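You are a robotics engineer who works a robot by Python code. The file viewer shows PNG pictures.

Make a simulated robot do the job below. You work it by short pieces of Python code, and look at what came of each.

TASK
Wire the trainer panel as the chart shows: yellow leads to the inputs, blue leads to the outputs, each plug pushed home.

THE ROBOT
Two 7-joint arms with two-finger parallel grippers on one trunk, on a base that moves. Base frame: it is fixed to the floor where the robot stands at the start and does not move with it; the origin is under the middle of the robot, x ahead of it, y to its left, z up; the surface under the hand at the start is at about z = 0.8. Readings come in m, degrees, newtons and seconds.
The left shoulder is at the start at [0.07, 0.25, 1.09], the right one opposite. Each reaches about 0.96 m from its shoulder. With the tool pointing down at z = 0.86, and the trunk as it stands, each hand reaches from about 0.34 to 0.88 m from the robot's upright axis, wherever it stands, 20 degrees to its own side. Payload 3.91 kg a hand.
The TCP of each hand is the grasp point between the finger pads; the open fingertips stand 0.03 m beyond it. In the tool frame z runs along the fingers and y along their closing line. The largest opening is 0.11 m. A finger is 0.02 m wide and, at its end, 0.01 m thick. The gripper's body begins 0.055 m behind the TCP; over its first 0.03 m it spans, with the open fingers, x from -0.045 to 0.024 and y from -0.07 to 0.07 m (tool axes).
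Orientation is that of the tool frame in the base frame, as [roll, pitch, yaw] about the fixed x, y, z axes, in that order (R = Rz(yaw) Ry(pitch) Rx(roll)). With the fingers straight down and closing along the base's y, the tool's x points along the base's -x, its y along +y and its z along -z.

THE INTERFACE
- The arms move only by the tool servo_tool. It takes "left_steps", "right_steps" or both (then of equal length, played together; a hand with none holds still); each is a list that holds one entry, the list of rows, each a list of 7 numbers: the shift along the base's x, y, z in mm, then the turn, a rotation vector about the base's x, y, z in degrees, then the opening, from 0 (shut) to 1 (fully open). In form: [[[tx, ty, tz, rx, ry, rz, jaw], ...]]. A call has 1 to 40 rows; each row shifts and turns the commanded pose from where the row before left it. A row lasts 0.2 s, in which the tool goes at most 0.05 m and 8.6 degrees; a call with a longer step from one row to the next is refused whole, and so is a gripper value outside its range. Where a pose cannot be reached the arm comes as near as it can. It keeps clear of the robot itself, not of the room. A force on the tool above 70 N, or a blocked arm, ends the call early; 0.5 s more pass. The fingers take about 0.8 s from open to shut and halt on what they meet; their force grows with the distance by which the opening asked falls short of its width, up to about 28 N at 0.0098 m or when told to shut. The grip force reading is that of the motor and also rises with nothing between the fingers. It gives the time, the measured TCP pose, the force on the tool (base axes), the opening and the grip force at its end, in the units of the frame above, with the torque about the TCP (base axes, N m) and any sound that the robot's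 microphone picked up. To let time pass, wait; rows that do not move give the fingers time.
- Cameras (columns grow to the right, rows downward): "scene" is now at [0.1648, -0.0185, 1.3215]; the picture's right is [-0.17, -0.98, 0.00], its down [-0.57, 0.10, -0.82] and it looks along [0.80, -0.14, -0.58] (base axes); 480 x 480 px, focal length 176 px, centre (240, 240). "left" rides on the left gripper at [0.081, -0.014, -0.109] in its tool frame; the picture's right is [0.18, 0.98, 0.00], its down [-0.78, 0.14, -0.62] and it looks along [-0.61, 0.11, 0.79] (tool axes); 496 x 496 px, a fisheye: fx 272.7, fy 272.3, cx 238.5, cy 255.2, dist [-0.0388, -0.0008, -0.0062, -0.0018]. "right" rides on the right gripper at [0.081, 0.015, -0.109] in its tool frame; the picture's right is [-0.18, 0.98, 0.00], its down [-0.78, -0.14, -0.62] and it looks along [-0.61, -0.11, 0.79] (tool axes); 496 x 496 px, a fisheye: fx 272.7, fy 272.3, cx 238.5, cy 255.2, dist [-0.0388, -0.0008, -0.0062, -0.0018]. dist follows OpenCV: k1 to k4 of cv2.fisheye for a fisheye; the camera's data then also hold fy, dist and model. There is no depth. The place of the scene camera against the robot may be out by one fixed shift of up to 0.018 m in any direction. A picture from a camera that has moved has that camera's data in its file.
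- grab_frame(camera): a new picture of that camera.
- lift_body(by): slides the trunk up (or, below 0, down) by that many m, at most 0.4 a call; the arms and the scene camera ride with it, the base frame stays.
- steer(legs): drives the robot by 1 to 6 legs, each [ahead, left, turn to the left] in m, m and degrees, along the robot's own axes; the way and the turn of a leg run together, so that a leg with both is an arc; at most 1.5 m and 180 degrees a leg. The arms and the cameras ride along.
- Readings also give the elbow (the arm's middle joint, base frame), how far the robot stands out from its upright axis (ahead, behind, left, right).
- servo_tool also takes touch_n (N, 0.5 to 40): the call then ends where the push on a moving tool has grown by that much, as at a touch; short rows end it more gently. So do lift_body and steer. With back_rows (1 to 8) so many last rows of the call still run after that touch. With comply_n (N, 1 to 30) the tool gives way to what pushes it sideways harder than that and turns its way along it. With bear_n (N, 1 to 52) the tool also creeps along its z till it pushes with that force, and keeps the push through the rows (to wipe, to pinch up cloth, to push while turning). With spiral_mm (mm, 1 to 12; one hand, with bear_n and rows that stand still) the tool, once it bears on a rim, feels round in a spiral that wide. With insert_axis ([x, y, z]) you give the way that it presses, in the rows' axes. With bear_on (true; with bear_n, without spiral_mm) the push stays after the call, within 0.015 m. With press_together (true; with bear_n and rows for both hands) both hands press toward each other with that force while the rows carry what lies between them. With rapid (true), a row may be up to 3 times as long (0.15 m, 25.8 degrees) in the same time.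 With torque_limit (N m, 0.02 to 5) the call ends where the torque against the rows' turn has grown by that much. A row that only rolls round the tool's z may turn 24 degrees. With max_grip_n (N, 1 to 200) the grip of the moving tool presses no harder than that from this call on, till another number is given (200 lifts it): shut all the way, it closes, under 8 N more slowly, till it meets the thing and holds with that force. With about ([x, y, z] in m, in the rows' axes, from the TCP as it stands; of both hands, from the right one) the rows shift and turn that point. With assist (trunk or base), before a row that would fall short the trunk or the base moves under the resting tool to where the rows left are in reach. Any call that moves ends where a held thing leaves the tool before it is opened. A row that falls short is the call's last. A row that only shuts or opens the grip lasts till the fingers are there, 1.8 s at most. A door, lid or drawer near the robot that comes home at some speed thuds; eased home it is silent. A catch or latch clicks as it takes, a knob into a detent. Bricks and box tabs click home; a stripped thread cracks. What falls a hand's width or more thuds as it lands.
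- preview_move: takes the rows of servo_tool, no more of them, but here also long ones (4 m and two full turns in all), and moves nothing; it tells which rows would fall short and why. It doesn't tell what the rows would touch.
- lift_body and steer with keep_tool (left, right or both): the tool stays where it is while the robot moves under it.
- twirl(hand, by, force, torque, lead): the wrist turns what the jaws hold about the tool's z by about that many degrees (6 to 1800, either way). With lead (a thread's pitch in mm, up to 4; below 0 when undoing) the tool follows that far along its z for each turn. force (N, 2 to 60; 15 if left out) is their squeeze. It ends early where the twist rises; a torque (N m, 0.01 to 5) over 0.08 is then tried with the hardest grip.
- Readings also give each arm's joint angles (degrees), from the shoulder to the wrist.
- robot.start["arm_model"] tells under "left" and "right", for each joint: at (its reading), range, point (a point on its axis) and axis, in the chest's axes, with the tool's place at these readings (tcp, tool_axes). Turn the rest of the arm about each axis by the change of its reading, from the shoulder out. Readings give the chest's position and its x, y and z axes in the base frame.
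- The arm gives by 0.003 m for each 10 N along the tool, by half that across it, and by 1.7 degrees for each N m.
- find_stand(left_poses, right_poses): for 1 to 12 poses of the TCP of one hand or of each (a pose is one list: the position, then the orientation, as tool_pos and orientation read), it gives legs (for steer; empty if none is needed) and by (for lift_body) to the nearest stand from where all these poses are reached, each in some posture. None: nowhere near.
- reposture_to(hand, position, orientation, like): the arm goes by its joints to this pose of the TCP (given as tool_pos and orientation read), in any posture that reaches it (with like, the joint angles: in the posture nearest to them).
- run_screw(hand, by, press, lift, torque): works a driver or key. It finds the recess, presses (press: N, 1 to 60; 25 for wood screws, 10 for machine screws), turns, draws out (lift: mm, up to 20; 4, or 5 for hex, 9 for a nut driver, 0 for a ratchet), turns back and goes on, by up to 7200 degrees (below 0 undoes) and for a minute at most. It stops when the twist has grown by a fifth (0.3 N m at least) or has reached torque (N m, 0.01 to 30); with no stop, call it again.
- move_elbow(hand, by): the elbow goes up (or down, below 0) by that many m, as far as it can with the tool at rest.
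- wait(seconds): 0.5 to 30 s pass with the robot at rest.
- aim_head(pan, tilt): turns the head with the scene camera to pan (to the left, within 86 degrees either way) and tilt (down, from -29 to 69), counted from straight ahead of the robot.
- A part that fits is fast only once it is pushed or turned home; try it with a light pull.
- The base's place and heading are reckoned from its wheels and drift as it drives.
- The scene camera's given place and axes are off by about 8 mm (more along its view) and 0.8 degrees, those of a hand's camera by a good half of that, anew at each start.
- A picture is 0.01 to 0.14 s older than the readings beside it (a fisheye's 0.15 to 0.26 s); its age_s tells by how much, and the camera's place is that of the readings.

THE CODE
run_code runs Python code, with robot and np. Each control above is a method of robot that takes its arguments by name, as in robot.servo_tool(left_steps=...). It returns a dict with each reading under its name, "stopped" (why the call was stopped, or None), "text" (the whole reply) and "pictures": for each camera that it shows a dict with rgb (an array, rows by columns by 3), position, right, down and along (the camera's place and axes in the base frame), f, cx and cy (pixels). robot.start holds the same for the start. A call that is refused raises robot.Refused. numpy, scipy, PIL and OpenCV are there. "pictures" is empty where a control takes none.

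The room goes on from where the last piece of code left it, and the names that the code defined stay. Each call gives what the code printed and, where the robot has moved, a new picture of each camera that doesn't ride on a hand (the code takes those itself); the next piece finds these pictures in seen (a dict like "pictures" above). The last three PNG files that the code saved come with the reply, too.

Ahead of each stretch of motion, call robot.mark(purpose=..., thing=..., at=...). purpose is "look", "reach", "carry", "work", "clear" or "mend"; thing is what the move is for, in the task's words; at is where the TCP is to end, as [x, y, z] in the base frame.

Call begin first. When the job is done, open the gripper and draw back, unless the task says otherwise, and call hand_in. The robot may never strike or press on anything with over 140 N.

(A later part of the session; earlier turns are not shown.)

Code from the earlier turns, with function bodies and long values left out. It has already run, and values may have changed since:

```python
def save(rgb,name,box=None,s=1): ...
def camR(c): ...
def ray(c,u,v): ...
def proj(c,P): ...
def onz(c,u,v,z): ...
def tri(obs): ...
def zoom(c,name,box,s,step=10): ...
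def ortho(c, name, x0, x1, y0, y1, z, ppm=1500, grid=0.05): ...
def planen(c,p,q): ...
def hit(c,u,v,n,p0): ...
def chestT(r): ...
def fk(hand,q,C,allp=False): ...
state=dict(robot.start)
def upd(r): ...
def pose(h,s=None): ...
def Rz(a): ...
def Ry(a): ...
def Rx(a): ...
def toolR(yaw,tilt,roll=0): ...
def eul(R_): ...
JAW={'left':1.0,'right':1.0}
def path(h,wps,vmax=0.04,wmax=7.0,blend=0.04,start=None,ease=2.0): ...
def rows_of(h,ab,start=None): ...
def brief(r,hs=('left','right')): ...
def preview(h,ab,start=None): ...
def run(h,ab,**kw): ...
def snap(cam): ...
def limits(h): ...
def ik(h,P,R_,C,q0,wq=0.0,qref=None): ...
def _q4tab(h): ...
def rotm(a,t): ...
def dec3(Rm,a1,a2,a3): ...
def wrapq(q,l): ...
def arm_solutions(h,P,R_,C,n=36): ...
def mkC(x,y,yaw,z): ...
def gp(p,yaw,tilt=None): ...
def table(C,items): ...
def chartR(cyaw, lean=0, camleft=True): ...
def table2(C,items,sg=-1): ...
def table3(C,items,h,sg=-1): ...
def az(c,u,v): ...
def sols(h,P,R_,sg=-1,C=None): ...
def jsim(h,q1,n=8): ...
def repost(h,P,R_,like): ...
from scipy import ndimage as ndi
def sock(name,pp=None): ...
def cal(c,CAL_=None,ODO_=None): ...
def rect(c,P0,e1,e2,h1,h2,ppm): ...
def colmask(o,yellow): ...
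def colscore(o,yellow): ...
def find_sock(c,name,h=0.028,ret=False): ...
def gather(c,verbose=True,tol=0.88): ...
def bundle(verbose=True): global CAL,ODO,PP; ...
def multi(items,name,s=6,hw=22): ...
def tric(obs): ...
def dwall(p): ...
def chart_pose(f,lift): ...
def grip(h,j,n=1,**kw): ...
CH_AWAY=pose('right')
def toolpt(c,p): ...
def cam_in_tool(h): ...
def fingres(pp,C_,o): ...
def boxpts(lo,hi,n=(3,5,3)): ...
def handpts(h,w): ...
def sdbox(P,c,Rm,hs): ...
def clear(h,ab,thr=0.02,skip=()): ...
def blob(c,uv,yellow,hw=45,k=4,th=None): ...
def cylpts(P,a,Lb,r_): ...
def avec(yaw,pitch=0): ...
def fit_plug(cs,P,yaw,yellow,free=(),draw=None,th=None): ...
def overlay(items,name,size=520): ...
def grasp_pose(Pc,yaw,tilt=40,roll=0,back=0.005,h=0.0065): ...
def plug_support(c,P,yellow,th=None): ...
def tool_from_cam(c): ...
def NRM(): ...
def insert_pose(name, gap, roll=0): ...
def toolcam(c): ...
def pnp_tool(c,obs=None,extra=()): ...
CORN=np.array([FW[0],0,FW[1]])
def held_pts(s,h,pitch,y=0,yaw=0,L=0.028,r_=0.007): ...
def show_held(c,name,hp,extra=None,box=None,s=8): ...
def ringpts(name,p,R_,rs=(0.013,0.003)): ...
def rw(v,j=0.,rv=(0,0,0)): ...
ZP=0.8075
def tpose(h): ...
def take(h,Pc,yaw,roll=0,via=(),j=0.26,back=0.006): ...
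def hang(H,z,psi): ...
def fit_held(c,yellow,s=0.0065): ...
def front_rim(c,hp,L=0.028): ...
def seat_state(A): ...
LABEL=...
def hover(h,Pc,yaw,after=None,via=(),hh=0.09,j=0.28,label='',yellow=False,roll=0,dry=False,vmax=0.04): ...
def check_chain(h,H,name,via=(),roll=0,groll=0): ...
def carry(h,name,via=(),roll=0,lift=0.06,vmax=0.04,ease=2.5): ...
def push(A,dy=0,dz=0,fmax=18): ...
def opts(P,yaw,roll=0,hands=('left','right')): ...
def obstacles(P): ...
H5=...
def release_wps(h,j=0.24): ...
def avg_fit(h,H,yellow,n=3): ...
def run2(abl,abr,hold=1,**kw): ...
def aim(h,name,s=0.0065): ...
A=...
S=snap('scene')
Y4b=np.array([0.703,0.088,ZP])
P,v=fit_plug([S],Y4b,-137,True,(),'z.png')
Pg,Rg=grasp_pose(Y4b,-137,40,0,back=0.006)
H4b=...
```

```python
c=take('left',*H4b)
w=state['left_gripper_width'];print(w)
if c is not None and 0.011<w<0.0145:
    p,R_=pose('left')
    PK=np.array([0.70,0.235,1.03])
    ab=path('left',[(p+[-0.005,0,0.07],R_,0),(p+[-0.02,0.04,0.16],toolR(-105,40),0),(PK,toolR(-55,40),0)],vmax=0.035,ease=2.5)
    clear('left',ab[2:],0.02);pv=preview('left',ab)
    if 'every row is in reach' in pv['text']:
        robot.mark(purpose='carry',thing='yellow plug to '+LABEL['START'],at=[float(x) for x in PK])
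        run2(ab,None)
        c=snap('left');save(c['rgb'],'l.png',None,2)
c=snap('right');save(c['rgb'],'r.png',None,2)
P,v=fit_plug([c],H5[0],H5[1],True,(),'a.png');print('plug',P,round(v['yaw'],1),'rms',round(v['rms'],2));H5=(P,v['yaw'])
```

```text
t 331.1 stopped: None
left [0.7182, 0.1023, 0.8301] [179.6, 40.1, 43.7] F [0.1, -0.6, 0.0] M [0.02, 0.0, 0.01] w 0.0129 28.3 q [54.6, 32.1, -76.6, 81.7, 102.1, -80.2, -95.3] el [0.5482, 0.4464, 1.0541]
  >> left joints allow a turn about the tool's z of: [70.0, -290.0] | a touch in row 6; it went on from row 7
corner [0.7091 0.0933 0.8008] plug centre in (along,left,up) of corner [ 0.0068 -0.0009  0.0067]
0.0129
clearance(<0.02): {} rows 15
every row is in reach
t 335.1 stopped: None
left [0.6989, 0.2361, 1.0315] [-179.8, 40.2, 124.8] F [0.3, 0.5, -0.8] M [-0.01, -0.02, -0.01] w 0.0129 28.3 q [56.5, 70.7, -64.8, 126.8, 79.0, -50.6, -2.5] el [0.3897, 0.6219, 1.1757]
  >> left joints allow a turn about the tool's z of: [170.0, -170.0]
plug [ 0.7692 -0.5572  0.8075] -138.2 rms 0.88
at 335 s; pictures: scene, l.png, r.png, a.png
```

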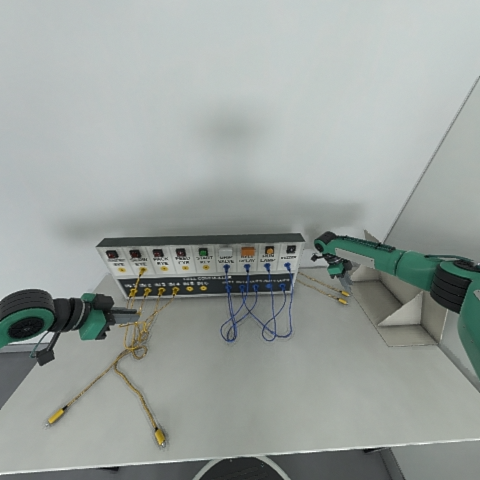

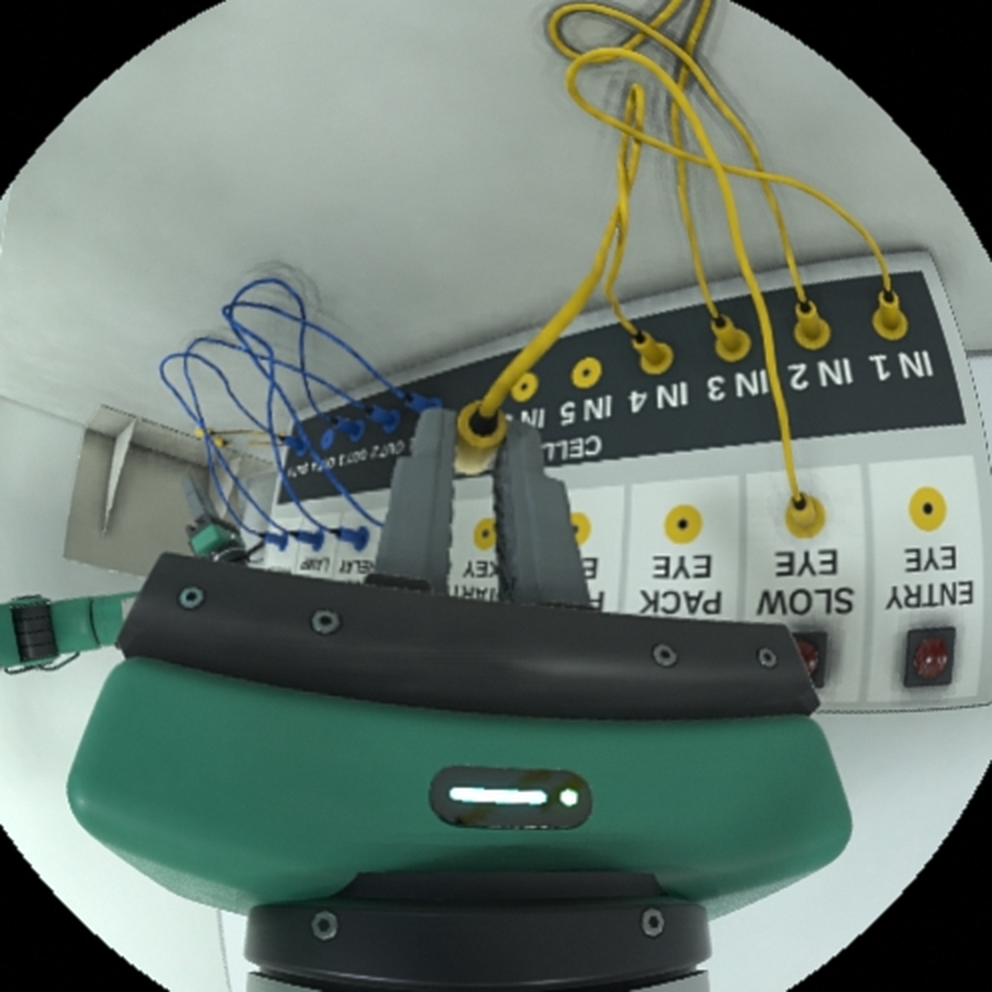

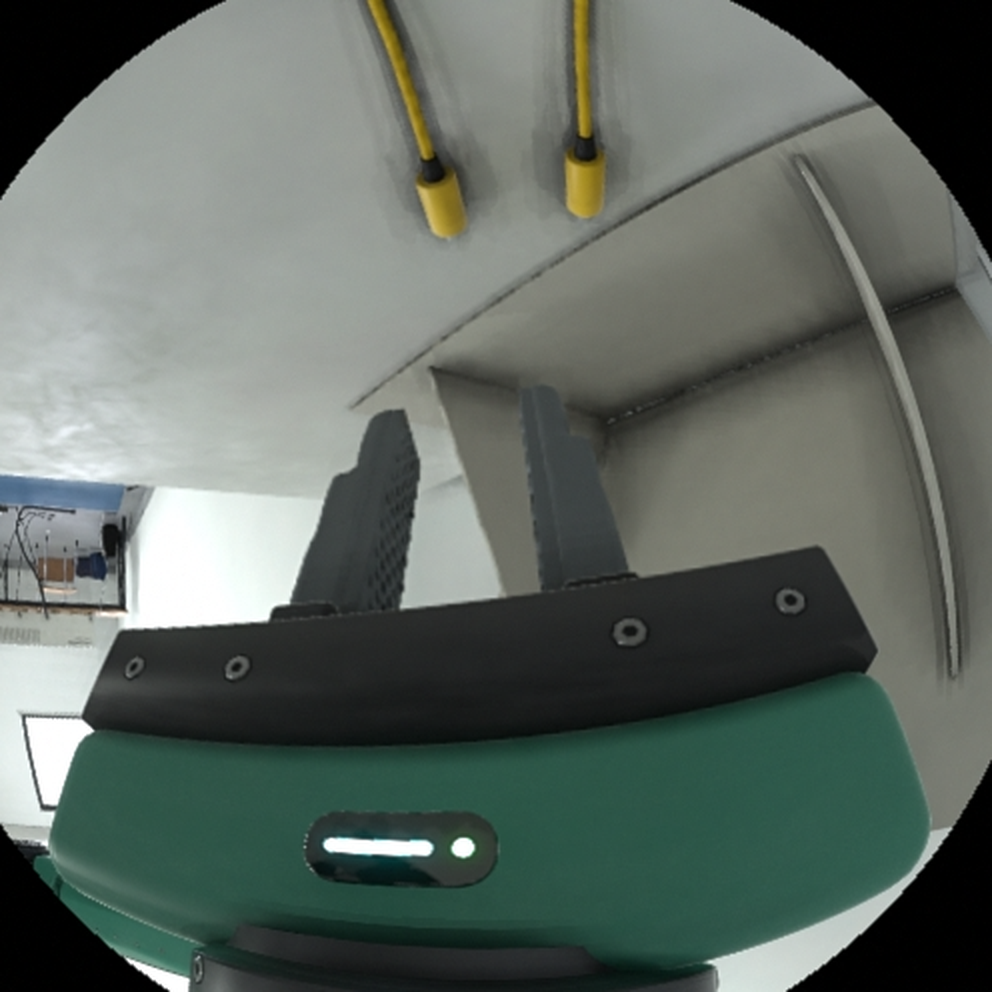

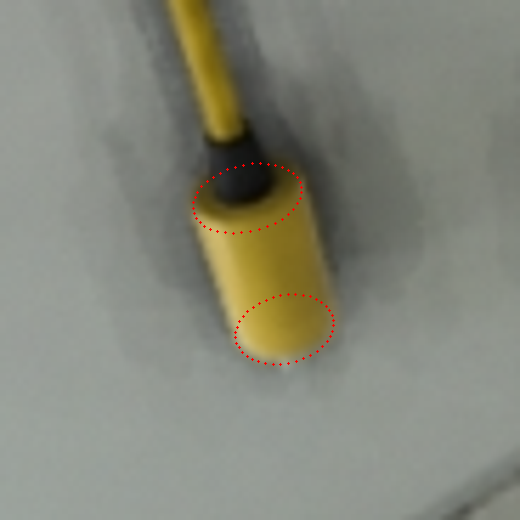

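```python
Pg5,Rg5=grasp_pose(H5[0],H5[1],40,0,back=0.006)
W1=[(Pg5+[0,0,0.07],Rg5,0),(np.array([0.72,-0.55,1.0]),toolR(-130,40),0),hang((0.72,-0.50),1.2,-90),hang((0.70,-0.49),1.40,-45)]
W2=[hang((0.59,-0.36),1.40,-20),hang((0.58,-0.15),1.39,10),hang((0.58,-0.13),1.33,12),hang((0.63,-0.03),1.18,10),hang((0.69,0.05),1.03,0)]
Pi,Ri=insert_pose('IN6',0.034)
ab=path('right',[(Pg5,Rg5,0.26)]+W1+W2+[(Pi-NRM()*0.03+[0,0,0.03],Ri,0),(*insert_pose('IN6',-0.003),0)],vmax=0.048,wmax=8.4,ease=0.3)
clear('right',ab[4:-2],0.04)
preview('right',ab[::2]+[ab[-1]])
for P_,y_ in(((0.52,-0.19),-135),((0.48,-0.2),-135),((0.55,-0.22),-100),((0.5,-0.15),-170)): opts(np.array([*P_,ZP]),y_)
```

```text
clearance(<0.04): {} rows 33
every row is in reach
[ 0.52  -0.19   0.808] -135
    l-1 m29 [ 52   6 -90  92  85 -63 -58] el[0.58 0.28 1.  ]
    l+1 m29 [ 52   6 -90  92 -95  63 122] el[0.58 0.28 1.  ]
    r-1 m21 [  81   24 -125  110   96  -86 -140] el[ 0.63 -0.4   1.18]
    r+1 m21 [  81   24 -125  110  -84   86   40] el[ 0.63 -0.4   1.18]
[ 0.48  -0.2    0.808] -135
    l-1 m28 [ 52   5 -93  96  82 -60 -52] el[0.58 0.27 1.  ]
    l+1 m28 [ 52   5 -93  96 -98  60 128] el[0.58 0.27 1.  ]
    r-1 m24 [  75   29 -120  116   90  -91 -134] el[ 0.61 -0.43  1.15]
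    r+1 m24 [  75   29 -120  116  -90   91   46] el[ 0.61 -0.43  1.15]
[ 0.55  -0.22   0.808] -100
    l-1 m31 [ 52   8 -93  99  58 -48 -10] el[0.57 0.29 1.  ]
    l+1 m24 [  23    2  -63   99 -136   73  147] el[0.43 0.25 0.89]
    r-1 m12 [  82   21 -129  115   78  -94 -159] el[ 0.64 -0.38  1.19]
    r+1 m17 [  82   21 -129  115 -102   94   21] el[ 0.64 -0.38  1.19]
[ 0.5   -0.15   0.808] -170
    l-1 m24 [ 53   1 -89  84  93 -85 -89] el[0.58 0.24 1.01]
    l+1 m24 [ 53   1 -89  84 -87  85  91] el[0.58 0.24 1.01]
    r-1 m33 [  72   34 -113  109  102  -81 -117] el[ 0.59 -0.46  1.14]
    r+1 m33 [  72   34 -113  109  -78   81   63] el[ 0.59 -0.46  1.14]
at 335 s; pictures: scene
```

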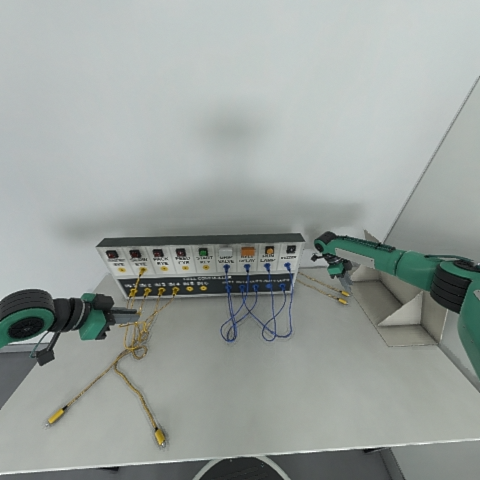

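```python
robot.mark(purpose='reach',thing='plug of the last yellow lead',at=[float(x) for x in Pg5])
c=take('right',*H5)
w=state['right_gripper_width'];print(w)
if c is not None and 0.011<w<0.0145:
    p,R_=pose('right')
    ab=path('right',[(p+[0,0,0.07],R_,0)]+W1[1:],vmax=0.032,ease=4)
    clear('right',ab[3:],0.02);pv=preview('right',ab)
    if 'every row is in reach' in pv['text']:
        robot.mark(purpose='carry',thing='yellow plug to '+LABEL['IN6'],at=[float(x) for x in Pi])
        run2(None,ab)
        c=snap('right');save(c['rgb'],'r.png',None,2)
```

```text
t 339.4 stopped: None
right [0.7824, -0.5452, 0.8291] [-179.7, 40.3, 42.1] F [-0.8, -0.2, 0.5] M [0.0, 0.03, -0.02] w 0.0127 28.0 q [68.7, 44.1, -96.5, 54.9, 70.6, -99.3, 153.1] el [0.5423, -0.5146, 1.1423]
  >> right joints allow a turn about the tool's z of: [20.0, -320.0] | a touch in row 6; it went on from row 7
corner [ 0.774  -0.5523  0.8005] plug centre in (along,left,up) of corner [0.0069 0.0005 0.007 ]
0.0127
clearance(<0.02): {} rows 20
every row is in reach
t 344.5 stopped: None
right [0.7409, -0.5308, 1.4002] [179.7, 39.8, 134.9] F [0.0, 0.0, -1.2] M [0.02, -0.03, -0.01] w 0.0128 28.3 q [129.5, 69.4, -92.6, 100.0, 70.0, -107.9, 63.5] el [0.3853, -0.6202, 1.3514]
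  >> right joints allow a turn about the tool's z of: [110.0, -230.0]
at 345 s; pictures: scene, a.png, r.png
```

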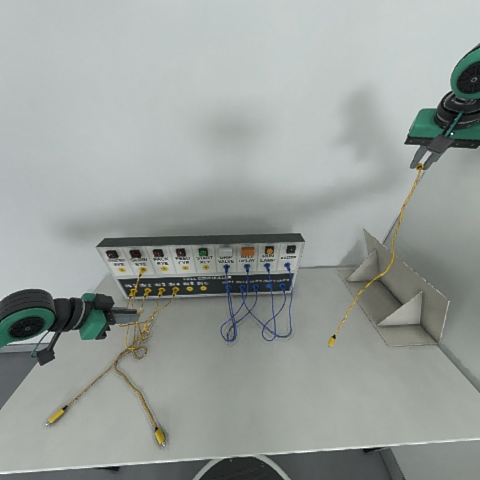

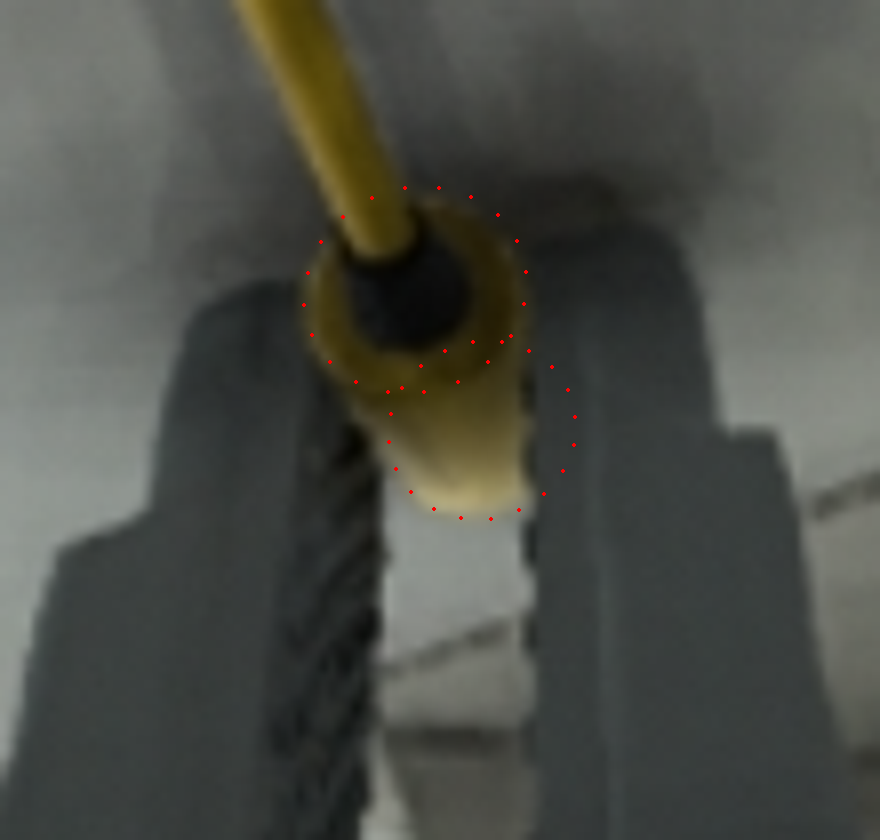

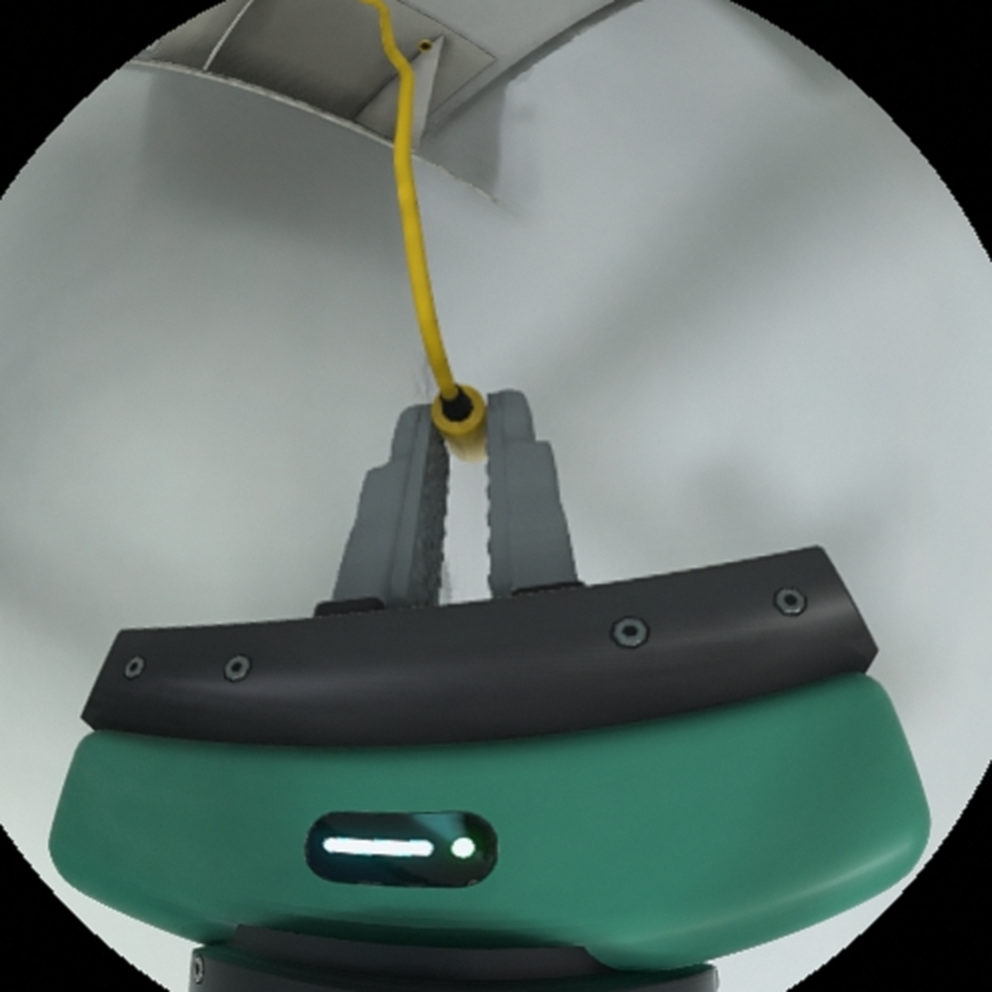

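```python
import time
def ycent(c,box):
    x0,y0,x1,y1=box;im=c['rgb'][y0:y1,x0:x1].astype(float);m=(im[...,0]-im[...,2]>60)
    m=ndi.binary_opening(m,np.ones((3,3)));yx=np.argwhere(m)
    return (yx.mean(0)[::-1]+[x0,y0]).round(1) if len(yx) else None
for i in range(6):
    S=snap('scene');print(ycent(S,(290,280,420,400)),state['clock']);time.sleep(0.1)
```

```text
[336.5 324.6] 344.5
[337.6 321.1] 344.5
[338.5 318.5] 344.5
[339.5 316. ] 344.5
[340.5 314. ] 344.5
[340.7 312.2] 344.5
at 351 s; pictures: none, as the robot has not moved
```

```python
A=carry('right','IN6',via=W2,lift=0.0,vmax=0.03,ease=5)
S=snap('scene');ortho(cal(S),'l.png',0.38,0.95,-0.35,0.50,ZP,1300)
```

```text
clearance(<0.015): {} rows 38
every row is in reach
t 364.2 stopped: None
right [0.8392, 0.053, 0.8825] [-179.8, 39.8, 172.6] F [0.2, -0.2, -0.2] M [0.01, -0.03, -0.03] w 0.0128 28.0 q [83.2, 4.2, -115.8, 84.9, 41.9, -70.6, 108.8] el [0.6586, -0.2599, 1.2011]
  >> right joints allow a turn about the tool's z of: [120.0, -300.0]
pnp n 1 shift [-0.1 -1.9 -1.1] [-0.02  0.02 -0.02] res 0.09
held: score 99 h 0.0063 y -0.0001
IN6 socket from pin tip (along,left,up) [0.0223 0.0024 0.0002] axis [ 1.     -0.0031 -0.0041] ['IN5']
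hole offset dy,dz (mm) [1.27 0.26] size [ 9.6 12. ]
at 364 s; pictures: scene, a.png, r.png, l.png
```

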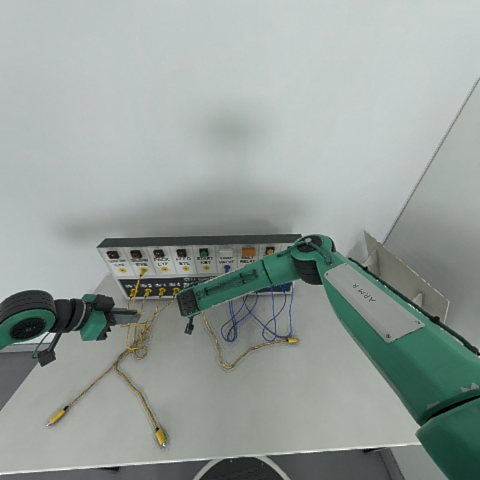

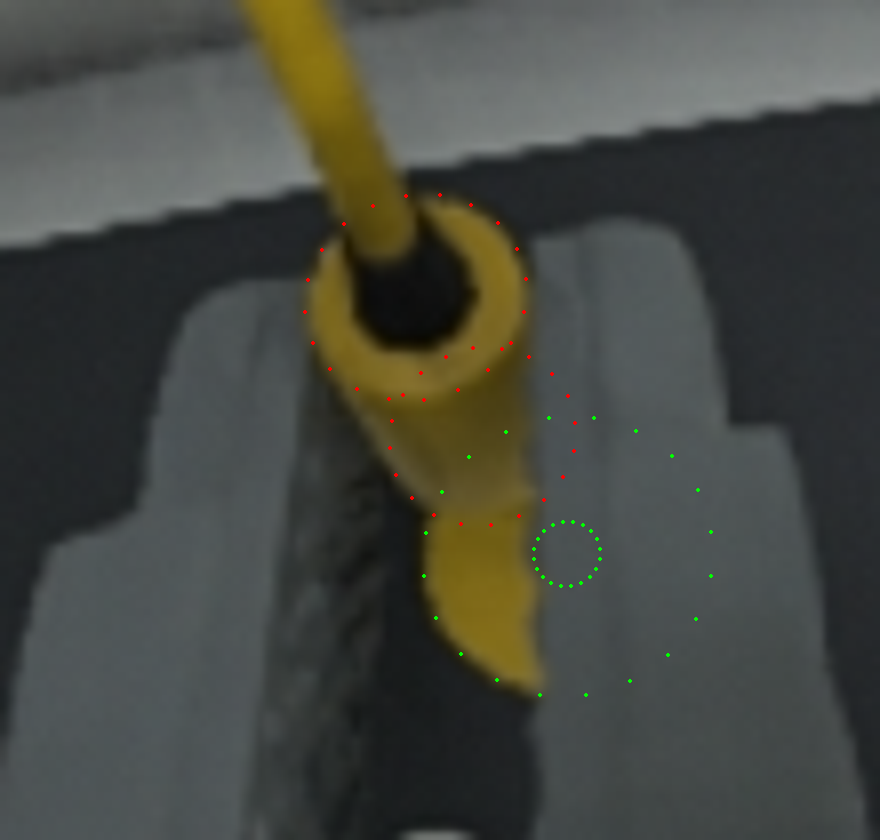

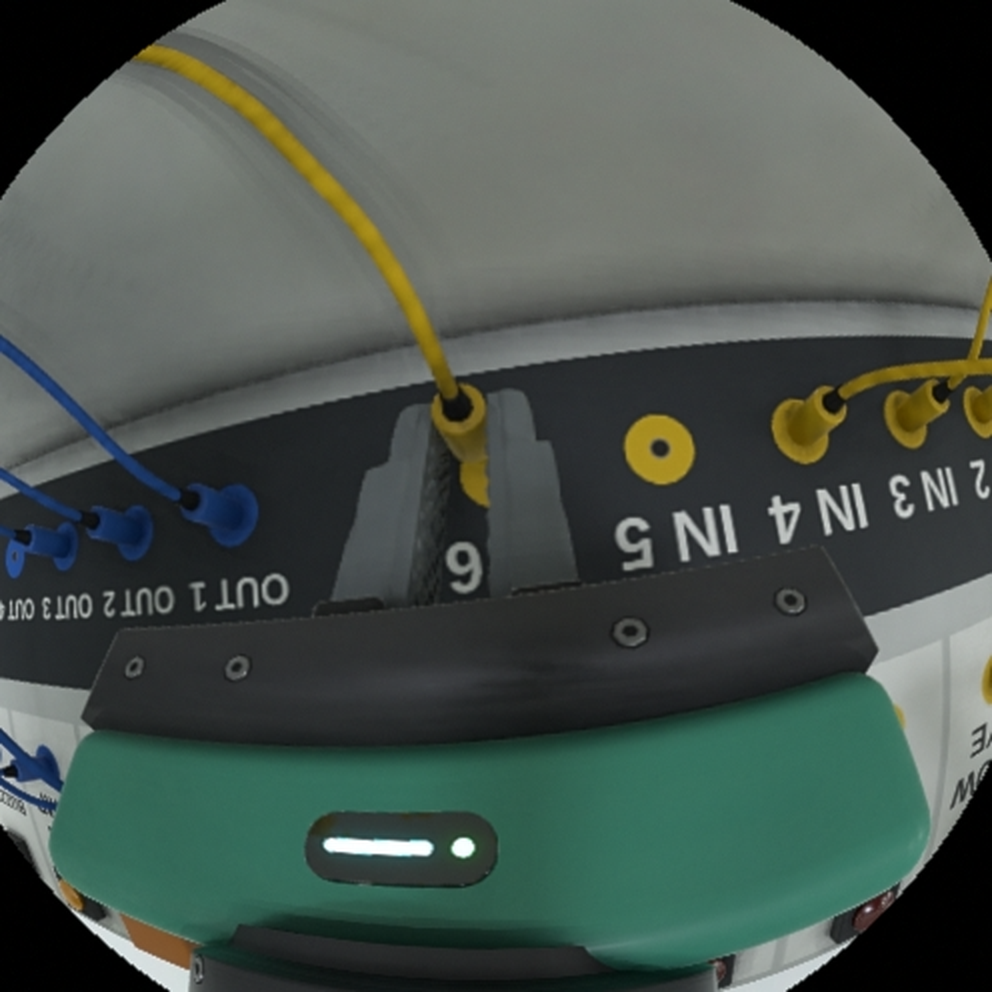

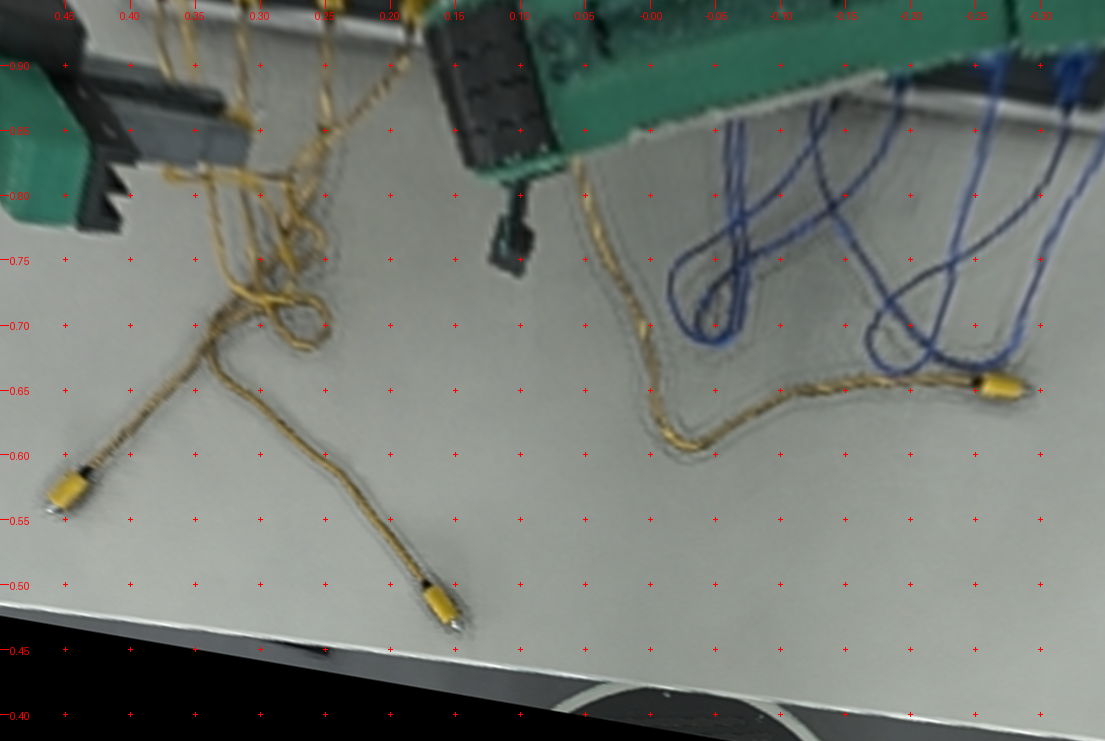

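```python
cl=snap('left');save(cl['rgb'],'l.png',None,2)
zoom(S,'z.png',(210,290,310,380),10)
zoom(cl,'a.png',(40,100,180,240),7)
```

```text
at 364 s; pictures: l.png, z.png, a.png
```

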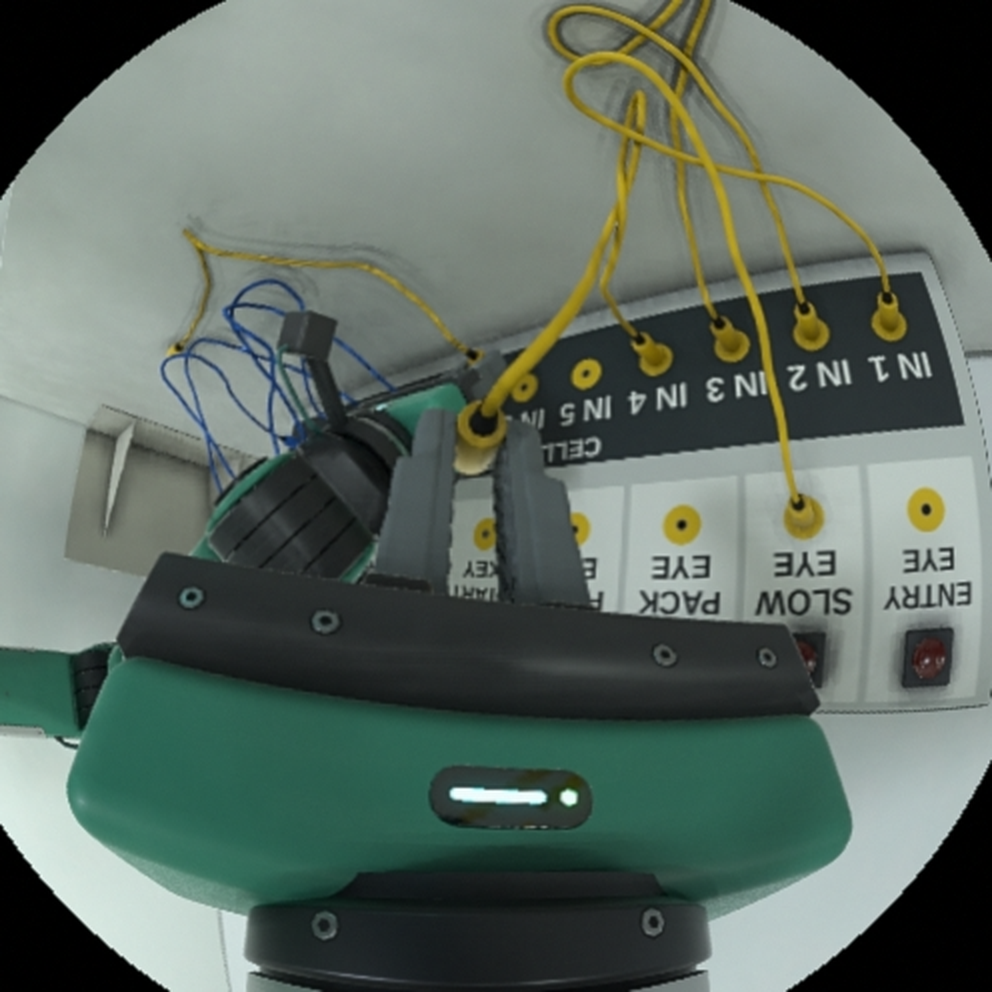

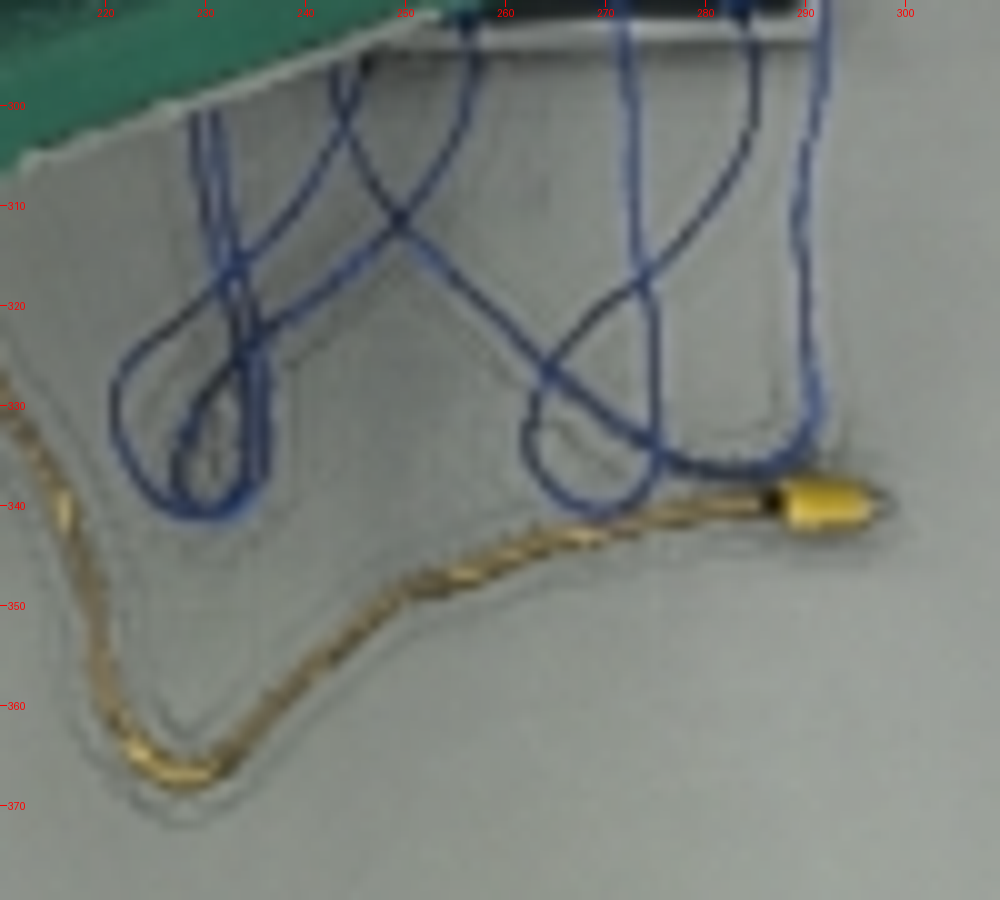

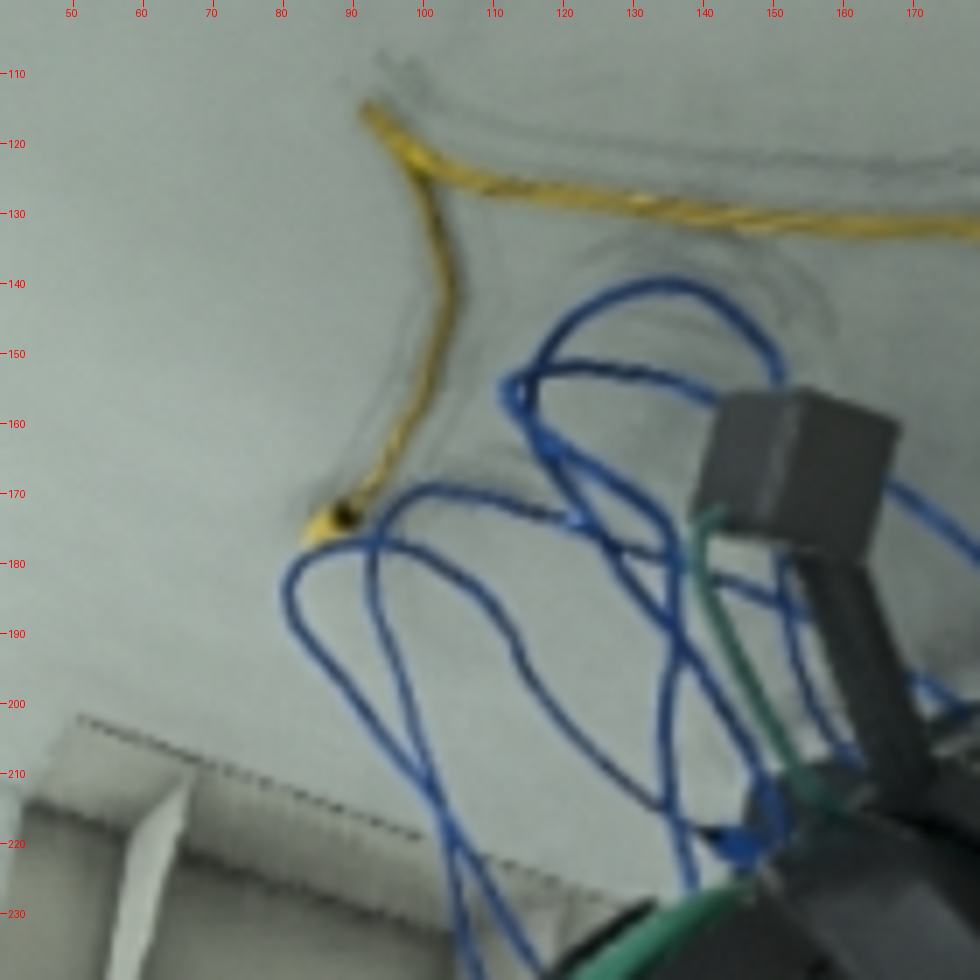

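```python
Sc=cal(S);Lc=cal(cl)
def dens(pts,n=12):
    pts=np.array(pts,float);return np.vstack([np.linspace(a,b,n,endpoint=False) for a,b in zip(pts[:-1],pts[1:])]+[pts[-1:]])
def curve3(ps,pl):
    out=[];pl=dens(pl);DL=np.array([ray(Lc,*p) for p in pl]);DL/=np.linalg.norm(DL,axis=1)[:,None]
    for p in ps:
        d=ray(Sc,*p);d/=np.linalg.norm(d);n=np.cross(d,DL);w=Lc['position']-Sc['position']
        e=(n@w)/np.linalg.norm(n,axis=1);idx=np.where(e[:-1]*e[1:]<=0)[0]
        res=[]
        for i in idx:
            t=np.linalg.lstsq(np.stack([d,-DL[i]],1),w,rcond=None)[0];res.append((Sc['position']+d*t[0]).round(3))
        print(p,res)
o=-0.5
print('plug');curve3([(292.5+o,340+o),(286.5+o,339.5+o)],[(84+o,177+o),(88.5+o,173+o),(92+o,170+o),(98+o,161+o)])
print('BUZZ');curve3([(x+o,y+o) for x,y in[(270,331),(275,334.5),(280,336),(284,336.5),(288,335),(290.5,331),(290.5,325),(290,318)]],[(x+o,y+o) for x,y in[(130,177),(120,173),(110,170.5),(102,169.5),(97,171),(93.5,176),(92.5,183),(94,190),(98,200),(102,214),(105,228)]])
print('RUN');curve3([(x+o,y+o) for x,y in[(264.5,326.5),(262.5,333),(264,338),(268,341),(273,340),(275,335),(275,326)]],[(x+o,y+o) for x,y in[(122,204),(114,194),(109,185),(101,179),(92,177),(84,179),(80.5,184),(82,190),(90,200),(102,214)]])
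Y5b=np.array([0.653,-0.27,ZP]);P,v=fit_plug([S],Y5b,-97,True,(),None);print(P,v['yaw'])
opts(P,v['yaw']);opts(P,v['yaw'],roll=-20);opts(P,v['yaw'],roll=20)
```

```text
plug
(292.0, 339.5) []
(286.0, 339.0) []
BUZZ
(269.5, 330.5) [array([ 0.7  , -0.199,  0.807]), array([ 0.671, -0.183,  0.868])]
(274.5, 334.0) [array([ 0.686, -0.215,  0.803]), array([ 0.666, -0.202,  0.847])]
(279.5, 335.5) [array([ 0.681, -0.234,  0.796]), array([ 0.666, -0.223,  0.829])]
(283.5, 336.0) [array([ 0.679, -0.249,  0.791]), array([ 0.667, -0.241,  0.818])]
(287.5, 334.5) [array([ 0.687, -0.271,  0.778]), array([ 0.67 , -0.258,  0.817])]
(290.0, 330.5) [array([ 0.707, -0.293,  0.764]), array([ 0.677, -0.269,  0.829])]
(290.0, 324.5) [array([ 0.735, -0.306,  0.755]), array([ 0.69 , -0.271,  0.845])]
(289.5, 317.5) [array([ 0.769, -0.319,  0.749]), array([ 0.706, -0.272,  0.865])]
RUN
(264.0, 326.0) [array([ 0.698, -0.173,  0.852]), array([ 0.673, -0.161,  0.901])]
(262.0, 332.5) [array([ 0.676, -0.159,  0.851]), array([ 0.656, -0.15 ,  0.895])]
(263.5, 337.5) [array([ 0.658, -0.159,  0.852]), array([ 0.644, -0.153,  0.885])]
(267.5, 340.5) [array([ 0.645, -0.17 ,  0.855]), array([ 0.638, -0.166,  0.871])]
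(272.5, 339.5) [array([ 0.65 , -0.19 ,  0.844]), array([ 0.641, -0.185,  0.866])]
(274.5, 334.5) [array([ 0.671, -0.206,  0.831]), array([ 0.652, -0.194,  0.874])]
(274.5, 325.5) [array([ 0.703, -0.217,  0.833]), array([ 0.675, -0.201,  0.887])]
[ 0.6527 -0.2693  0.8075] -96.74760009688289
[ 0.653 -0.269  0.808] -96.74760009688289
    l-1 m22 [ 53  -1 -86  78  68 -49 -25] el[0.58 0.23 1.01]
    l+1 m20 [  47   -2  -78   78 -117   54  152] el[0.55 0.22 0.98]
    r-1 m4 [   4  -19   -1  104  -62 -106   81] el[ 0.31 -0.12  0.88]
    r+1 m16 [  86   27 -130  104 -106   91    1] el[ 0.63 -0.41  1.21]
[ 0.653 -0.269  0.808] -96.74760009688289
    l-1 m18 [ 58  -5 -90  65  99 -53 -34] el[0.6  0.2  1.04]
    l+1 m18 [ 58  -5 -90  65 -81  53 146] el[0.6  0.2  1.04]
    r-1 m11 [  82   27 -124   93   86  -96  160] el[ 0.62 -0.41  1.19]
    r+1 m18 [  82   27 -124   93  -94   96  -20] el[ 0.62 -0.41  1.19]
[ 0.653 -0.269  0.808] -96.74760009688289
    l-1 m24 [ 51   1 -91  86  39 -43 -12] el[0.57 0.24 1.  ]
    l+1 m19 [  38    0  -76   86 -145   52  153] el[0.51 0.23 0.94]
    r-1 m11 [  86   24 -135  111   60  -93 -156] el[ 0.63 -0.4   1.22]
    r+1 m15 [  79   29 -126  111 -126  100   19] el[ 0.61 -0.43  1.18]
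at 364 s; pictures: none, as the robot has not moved
```

```python
ok=push(A)
S=snap('scene');ortho(cal(S),'l.png',0.38,0.95,-0.35,0.50,ZP,1300)
```

```text
t 369.2 stopped: None
right [0.8734, 0.0497, 0.8841] [179.7, 40.0, 172.7] F [2.2, 2.5, -1.1] M [0.04, -0.01, 0.14] w 0.0128 28.3 q [83.0, 3.7, -115.6, 79.1, 43.1, -66.4, 104.8] el [0.6588, -0.2576, 1.1991]
  >> right joints allow a turn about the tool's z of: [120.0, -290.0] | a touch in row 19; it went on from row 20 | heard: snap
pnp n 1 shift [-0.2 -1.  -1.9] [-0.03  0.02 -0.01] res 0.06
  socket from plug centre [ 0.0135 -0.0003 -0.0001] F (pull+,left,up) [ 1.9  2.8 -1.1]
SEATED
at 369 s; pictures: scene, a.png, l.png
```

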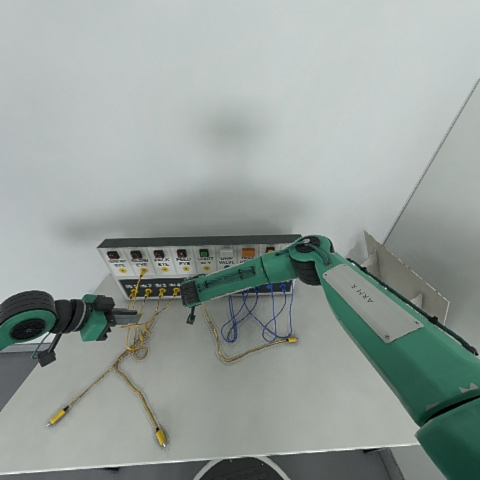

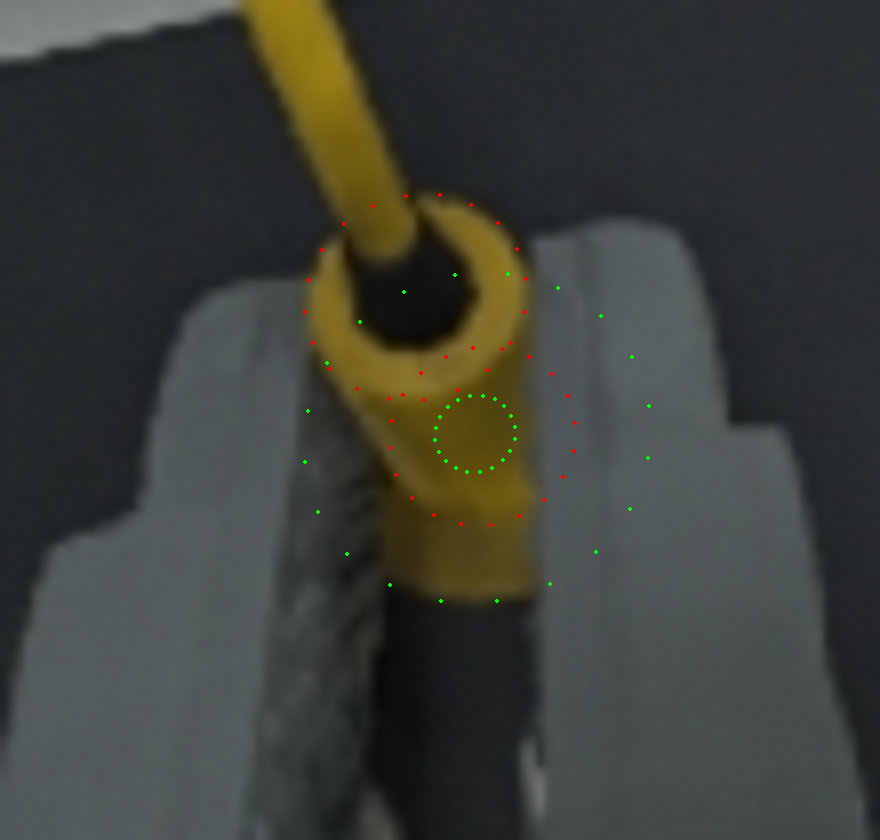

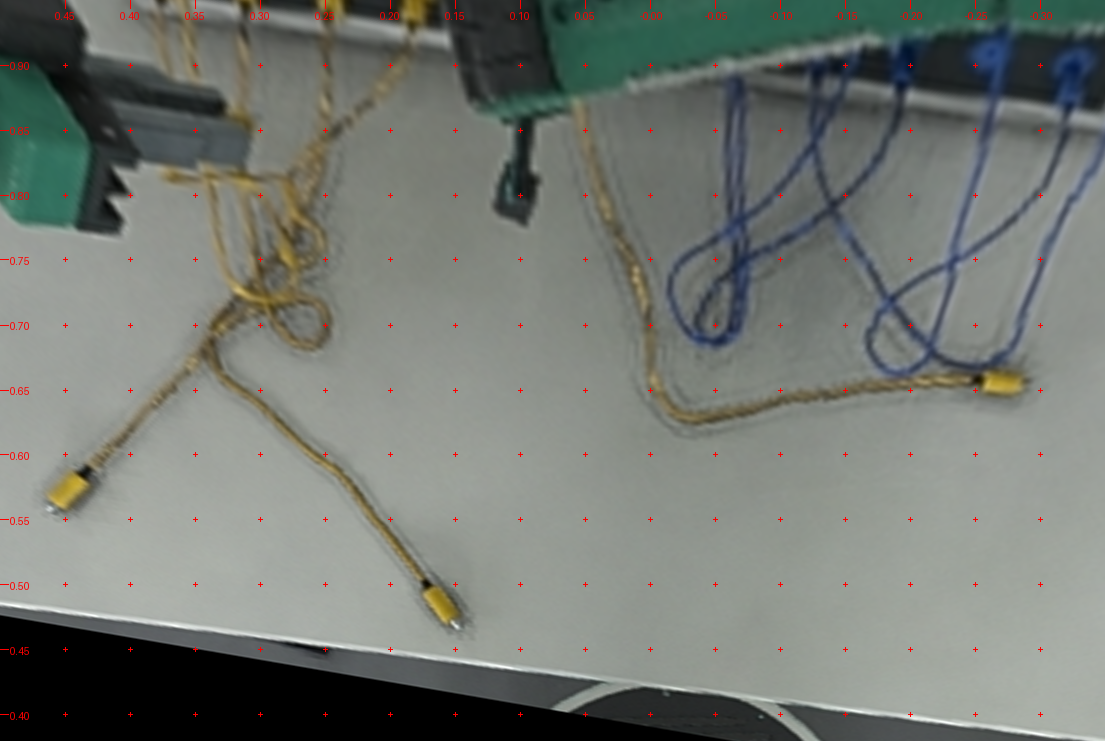

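```python
h='right'
Rk=toolR(0,33)
def corner(x,y,z,R_=None):
    R_=Rk if R_ is None else R_
    return (np.array([x,y,z])-R_@CORN,R_,0.16)
K1=[(np.array([0.69,0.0,0.98]),toolR(-3,37),0.2),corner(0.672,-0.112,0.91),corner(0.672,-0.112,0.802)]
K2=[corner(0.52,-0.125,0.802,toolR(10,33))]
K3=[corner(0.54,-0.13,0.88,toolR(10,33))]
JAW[h]=0.24
ab=path(h,release_wps(h)+K1+K2+K3,vmax=0.045,ease=0.5);JAW[h]=0
clear(h,ab[2:],0.03);preview(h,ab)
print(CORN)
for k in (K1[-1],K2[0]): print(k[0],[(round(x[0]),x[1].round(0),x[2].round(2)) for x in sols(h,k[0],k[1],-1)[:1]])
print(CH_AWAY)
```

```text
clearance(<0.03): {('finger', 'table'): (0.0013, 9)} rows 15
right hand would fall short: row 17 (row 17: joint 4 at its end (1 is at the shoulder); short by 0.018 m and 0.0 degrees; the last pose is in reach with the trunk moved by 0.05 m; with assist the robot looks for a place from which the rows are in reach)
[0.0097 0.     0.03  ]
[ 0.6638 -0.112   0.8324] [(24, array([  68.,   35., -112.,  120.,   21.,  -77.,  105.]), array([ 0.58, -0.46,  1.12]))]
[ 0.5119 -0.1264  0.8324] [(7, array([  70.,   31., -134.,  137.,    5.,  -86.,  119.]), array([ 0.59, -0.44,  1.12]))]
(array([ 0.7553, -0.6855,  1.0325]), array([[-0.988 ,  0.1102,  0.1086],
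       [ 0.0397,  0.8588, -0.5108],
       [-0.1495, -0.5003, -0.8528]]))
at 369 s; pictures: scene
```

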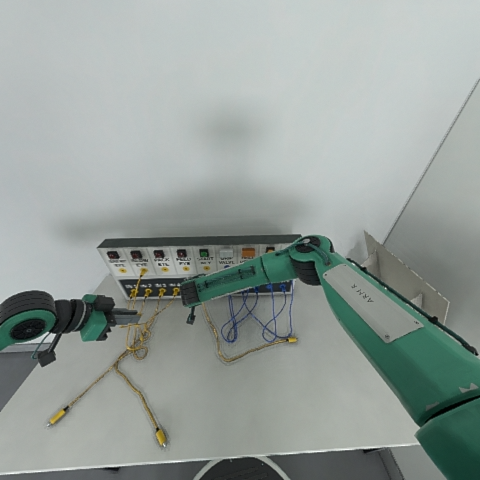

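```python
K2=[corner(0.60,-0.117,0.8022,toolR(3,22)),corner(0.52,-0.125,0.802,toolR(6,14))]
K3=[corner(0.53,-0.135,0.87,toolR(6,10))]
JAW[h]=0.24
ab=path(h,release_wps(h)+K1+K2+K3,vmax=0.045,ease=0.5);JAW[h]=0
pv=preview(h,ab)
if 'every row is in reach' in pv['text']:
    robot.mark(purpose='clear',thing='plug in '+LABEL['IN6'],at=[float(x) for x in release_wps(h)[1][0]]);grip(h,0.24)
    robot.mark(purpose='mend',thing='loose end of the IN 6 lead, slid against a blue loop',at=[float(x) for x in K2[-1][0]])
    k=K1[-1]
    run2(None,path(h,release_wps(h)+K1[:2]+[(k[0]+[0,0,0.004],k[1],k[2])],vmax=0.035,ease=2),hold=1)
    p,R_=tpose(h);print(p+R_@CORN)
    c=snap(h);save(c['rgb'],'r.png',None,2)
```

```text
every row is in reach
t 369.8 stopped: None
right [0.8739, 0.0487, 0.882] [179.8, 40.0, 172.2] F [0.1, 0.2, 0.3] M [0.01, -0.04, 0.02] w 0.0268 0.1 q [82.9, 3.6, -115.6, 79.1, 43.2, -66.9, 105.1] el [0.6564, -0.2552, 1.1959]
  >> right joints allow a turn about the tool's z of: [120.0, -290.0]
t 373.5 stopped: None
right [0.6628, -0.1112, 0.839] [-179.8, 33.1, -179.7] F [-0.1, 0.2, -0.2] M [-0.03, -0.03, 0.01] w 0.0176 0.2 q [81.3, 28.8, -126.2, 121.8, 25.4, -73.5, 116.9] el [0.6157, -0.4253, 1.1846]
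  >> right joints allow a turn about the tool's z of: [160.0, -310.0]
[ 0.671  -0.1116  0.808 ]
at 374 s; pictures: scene, r.png
```

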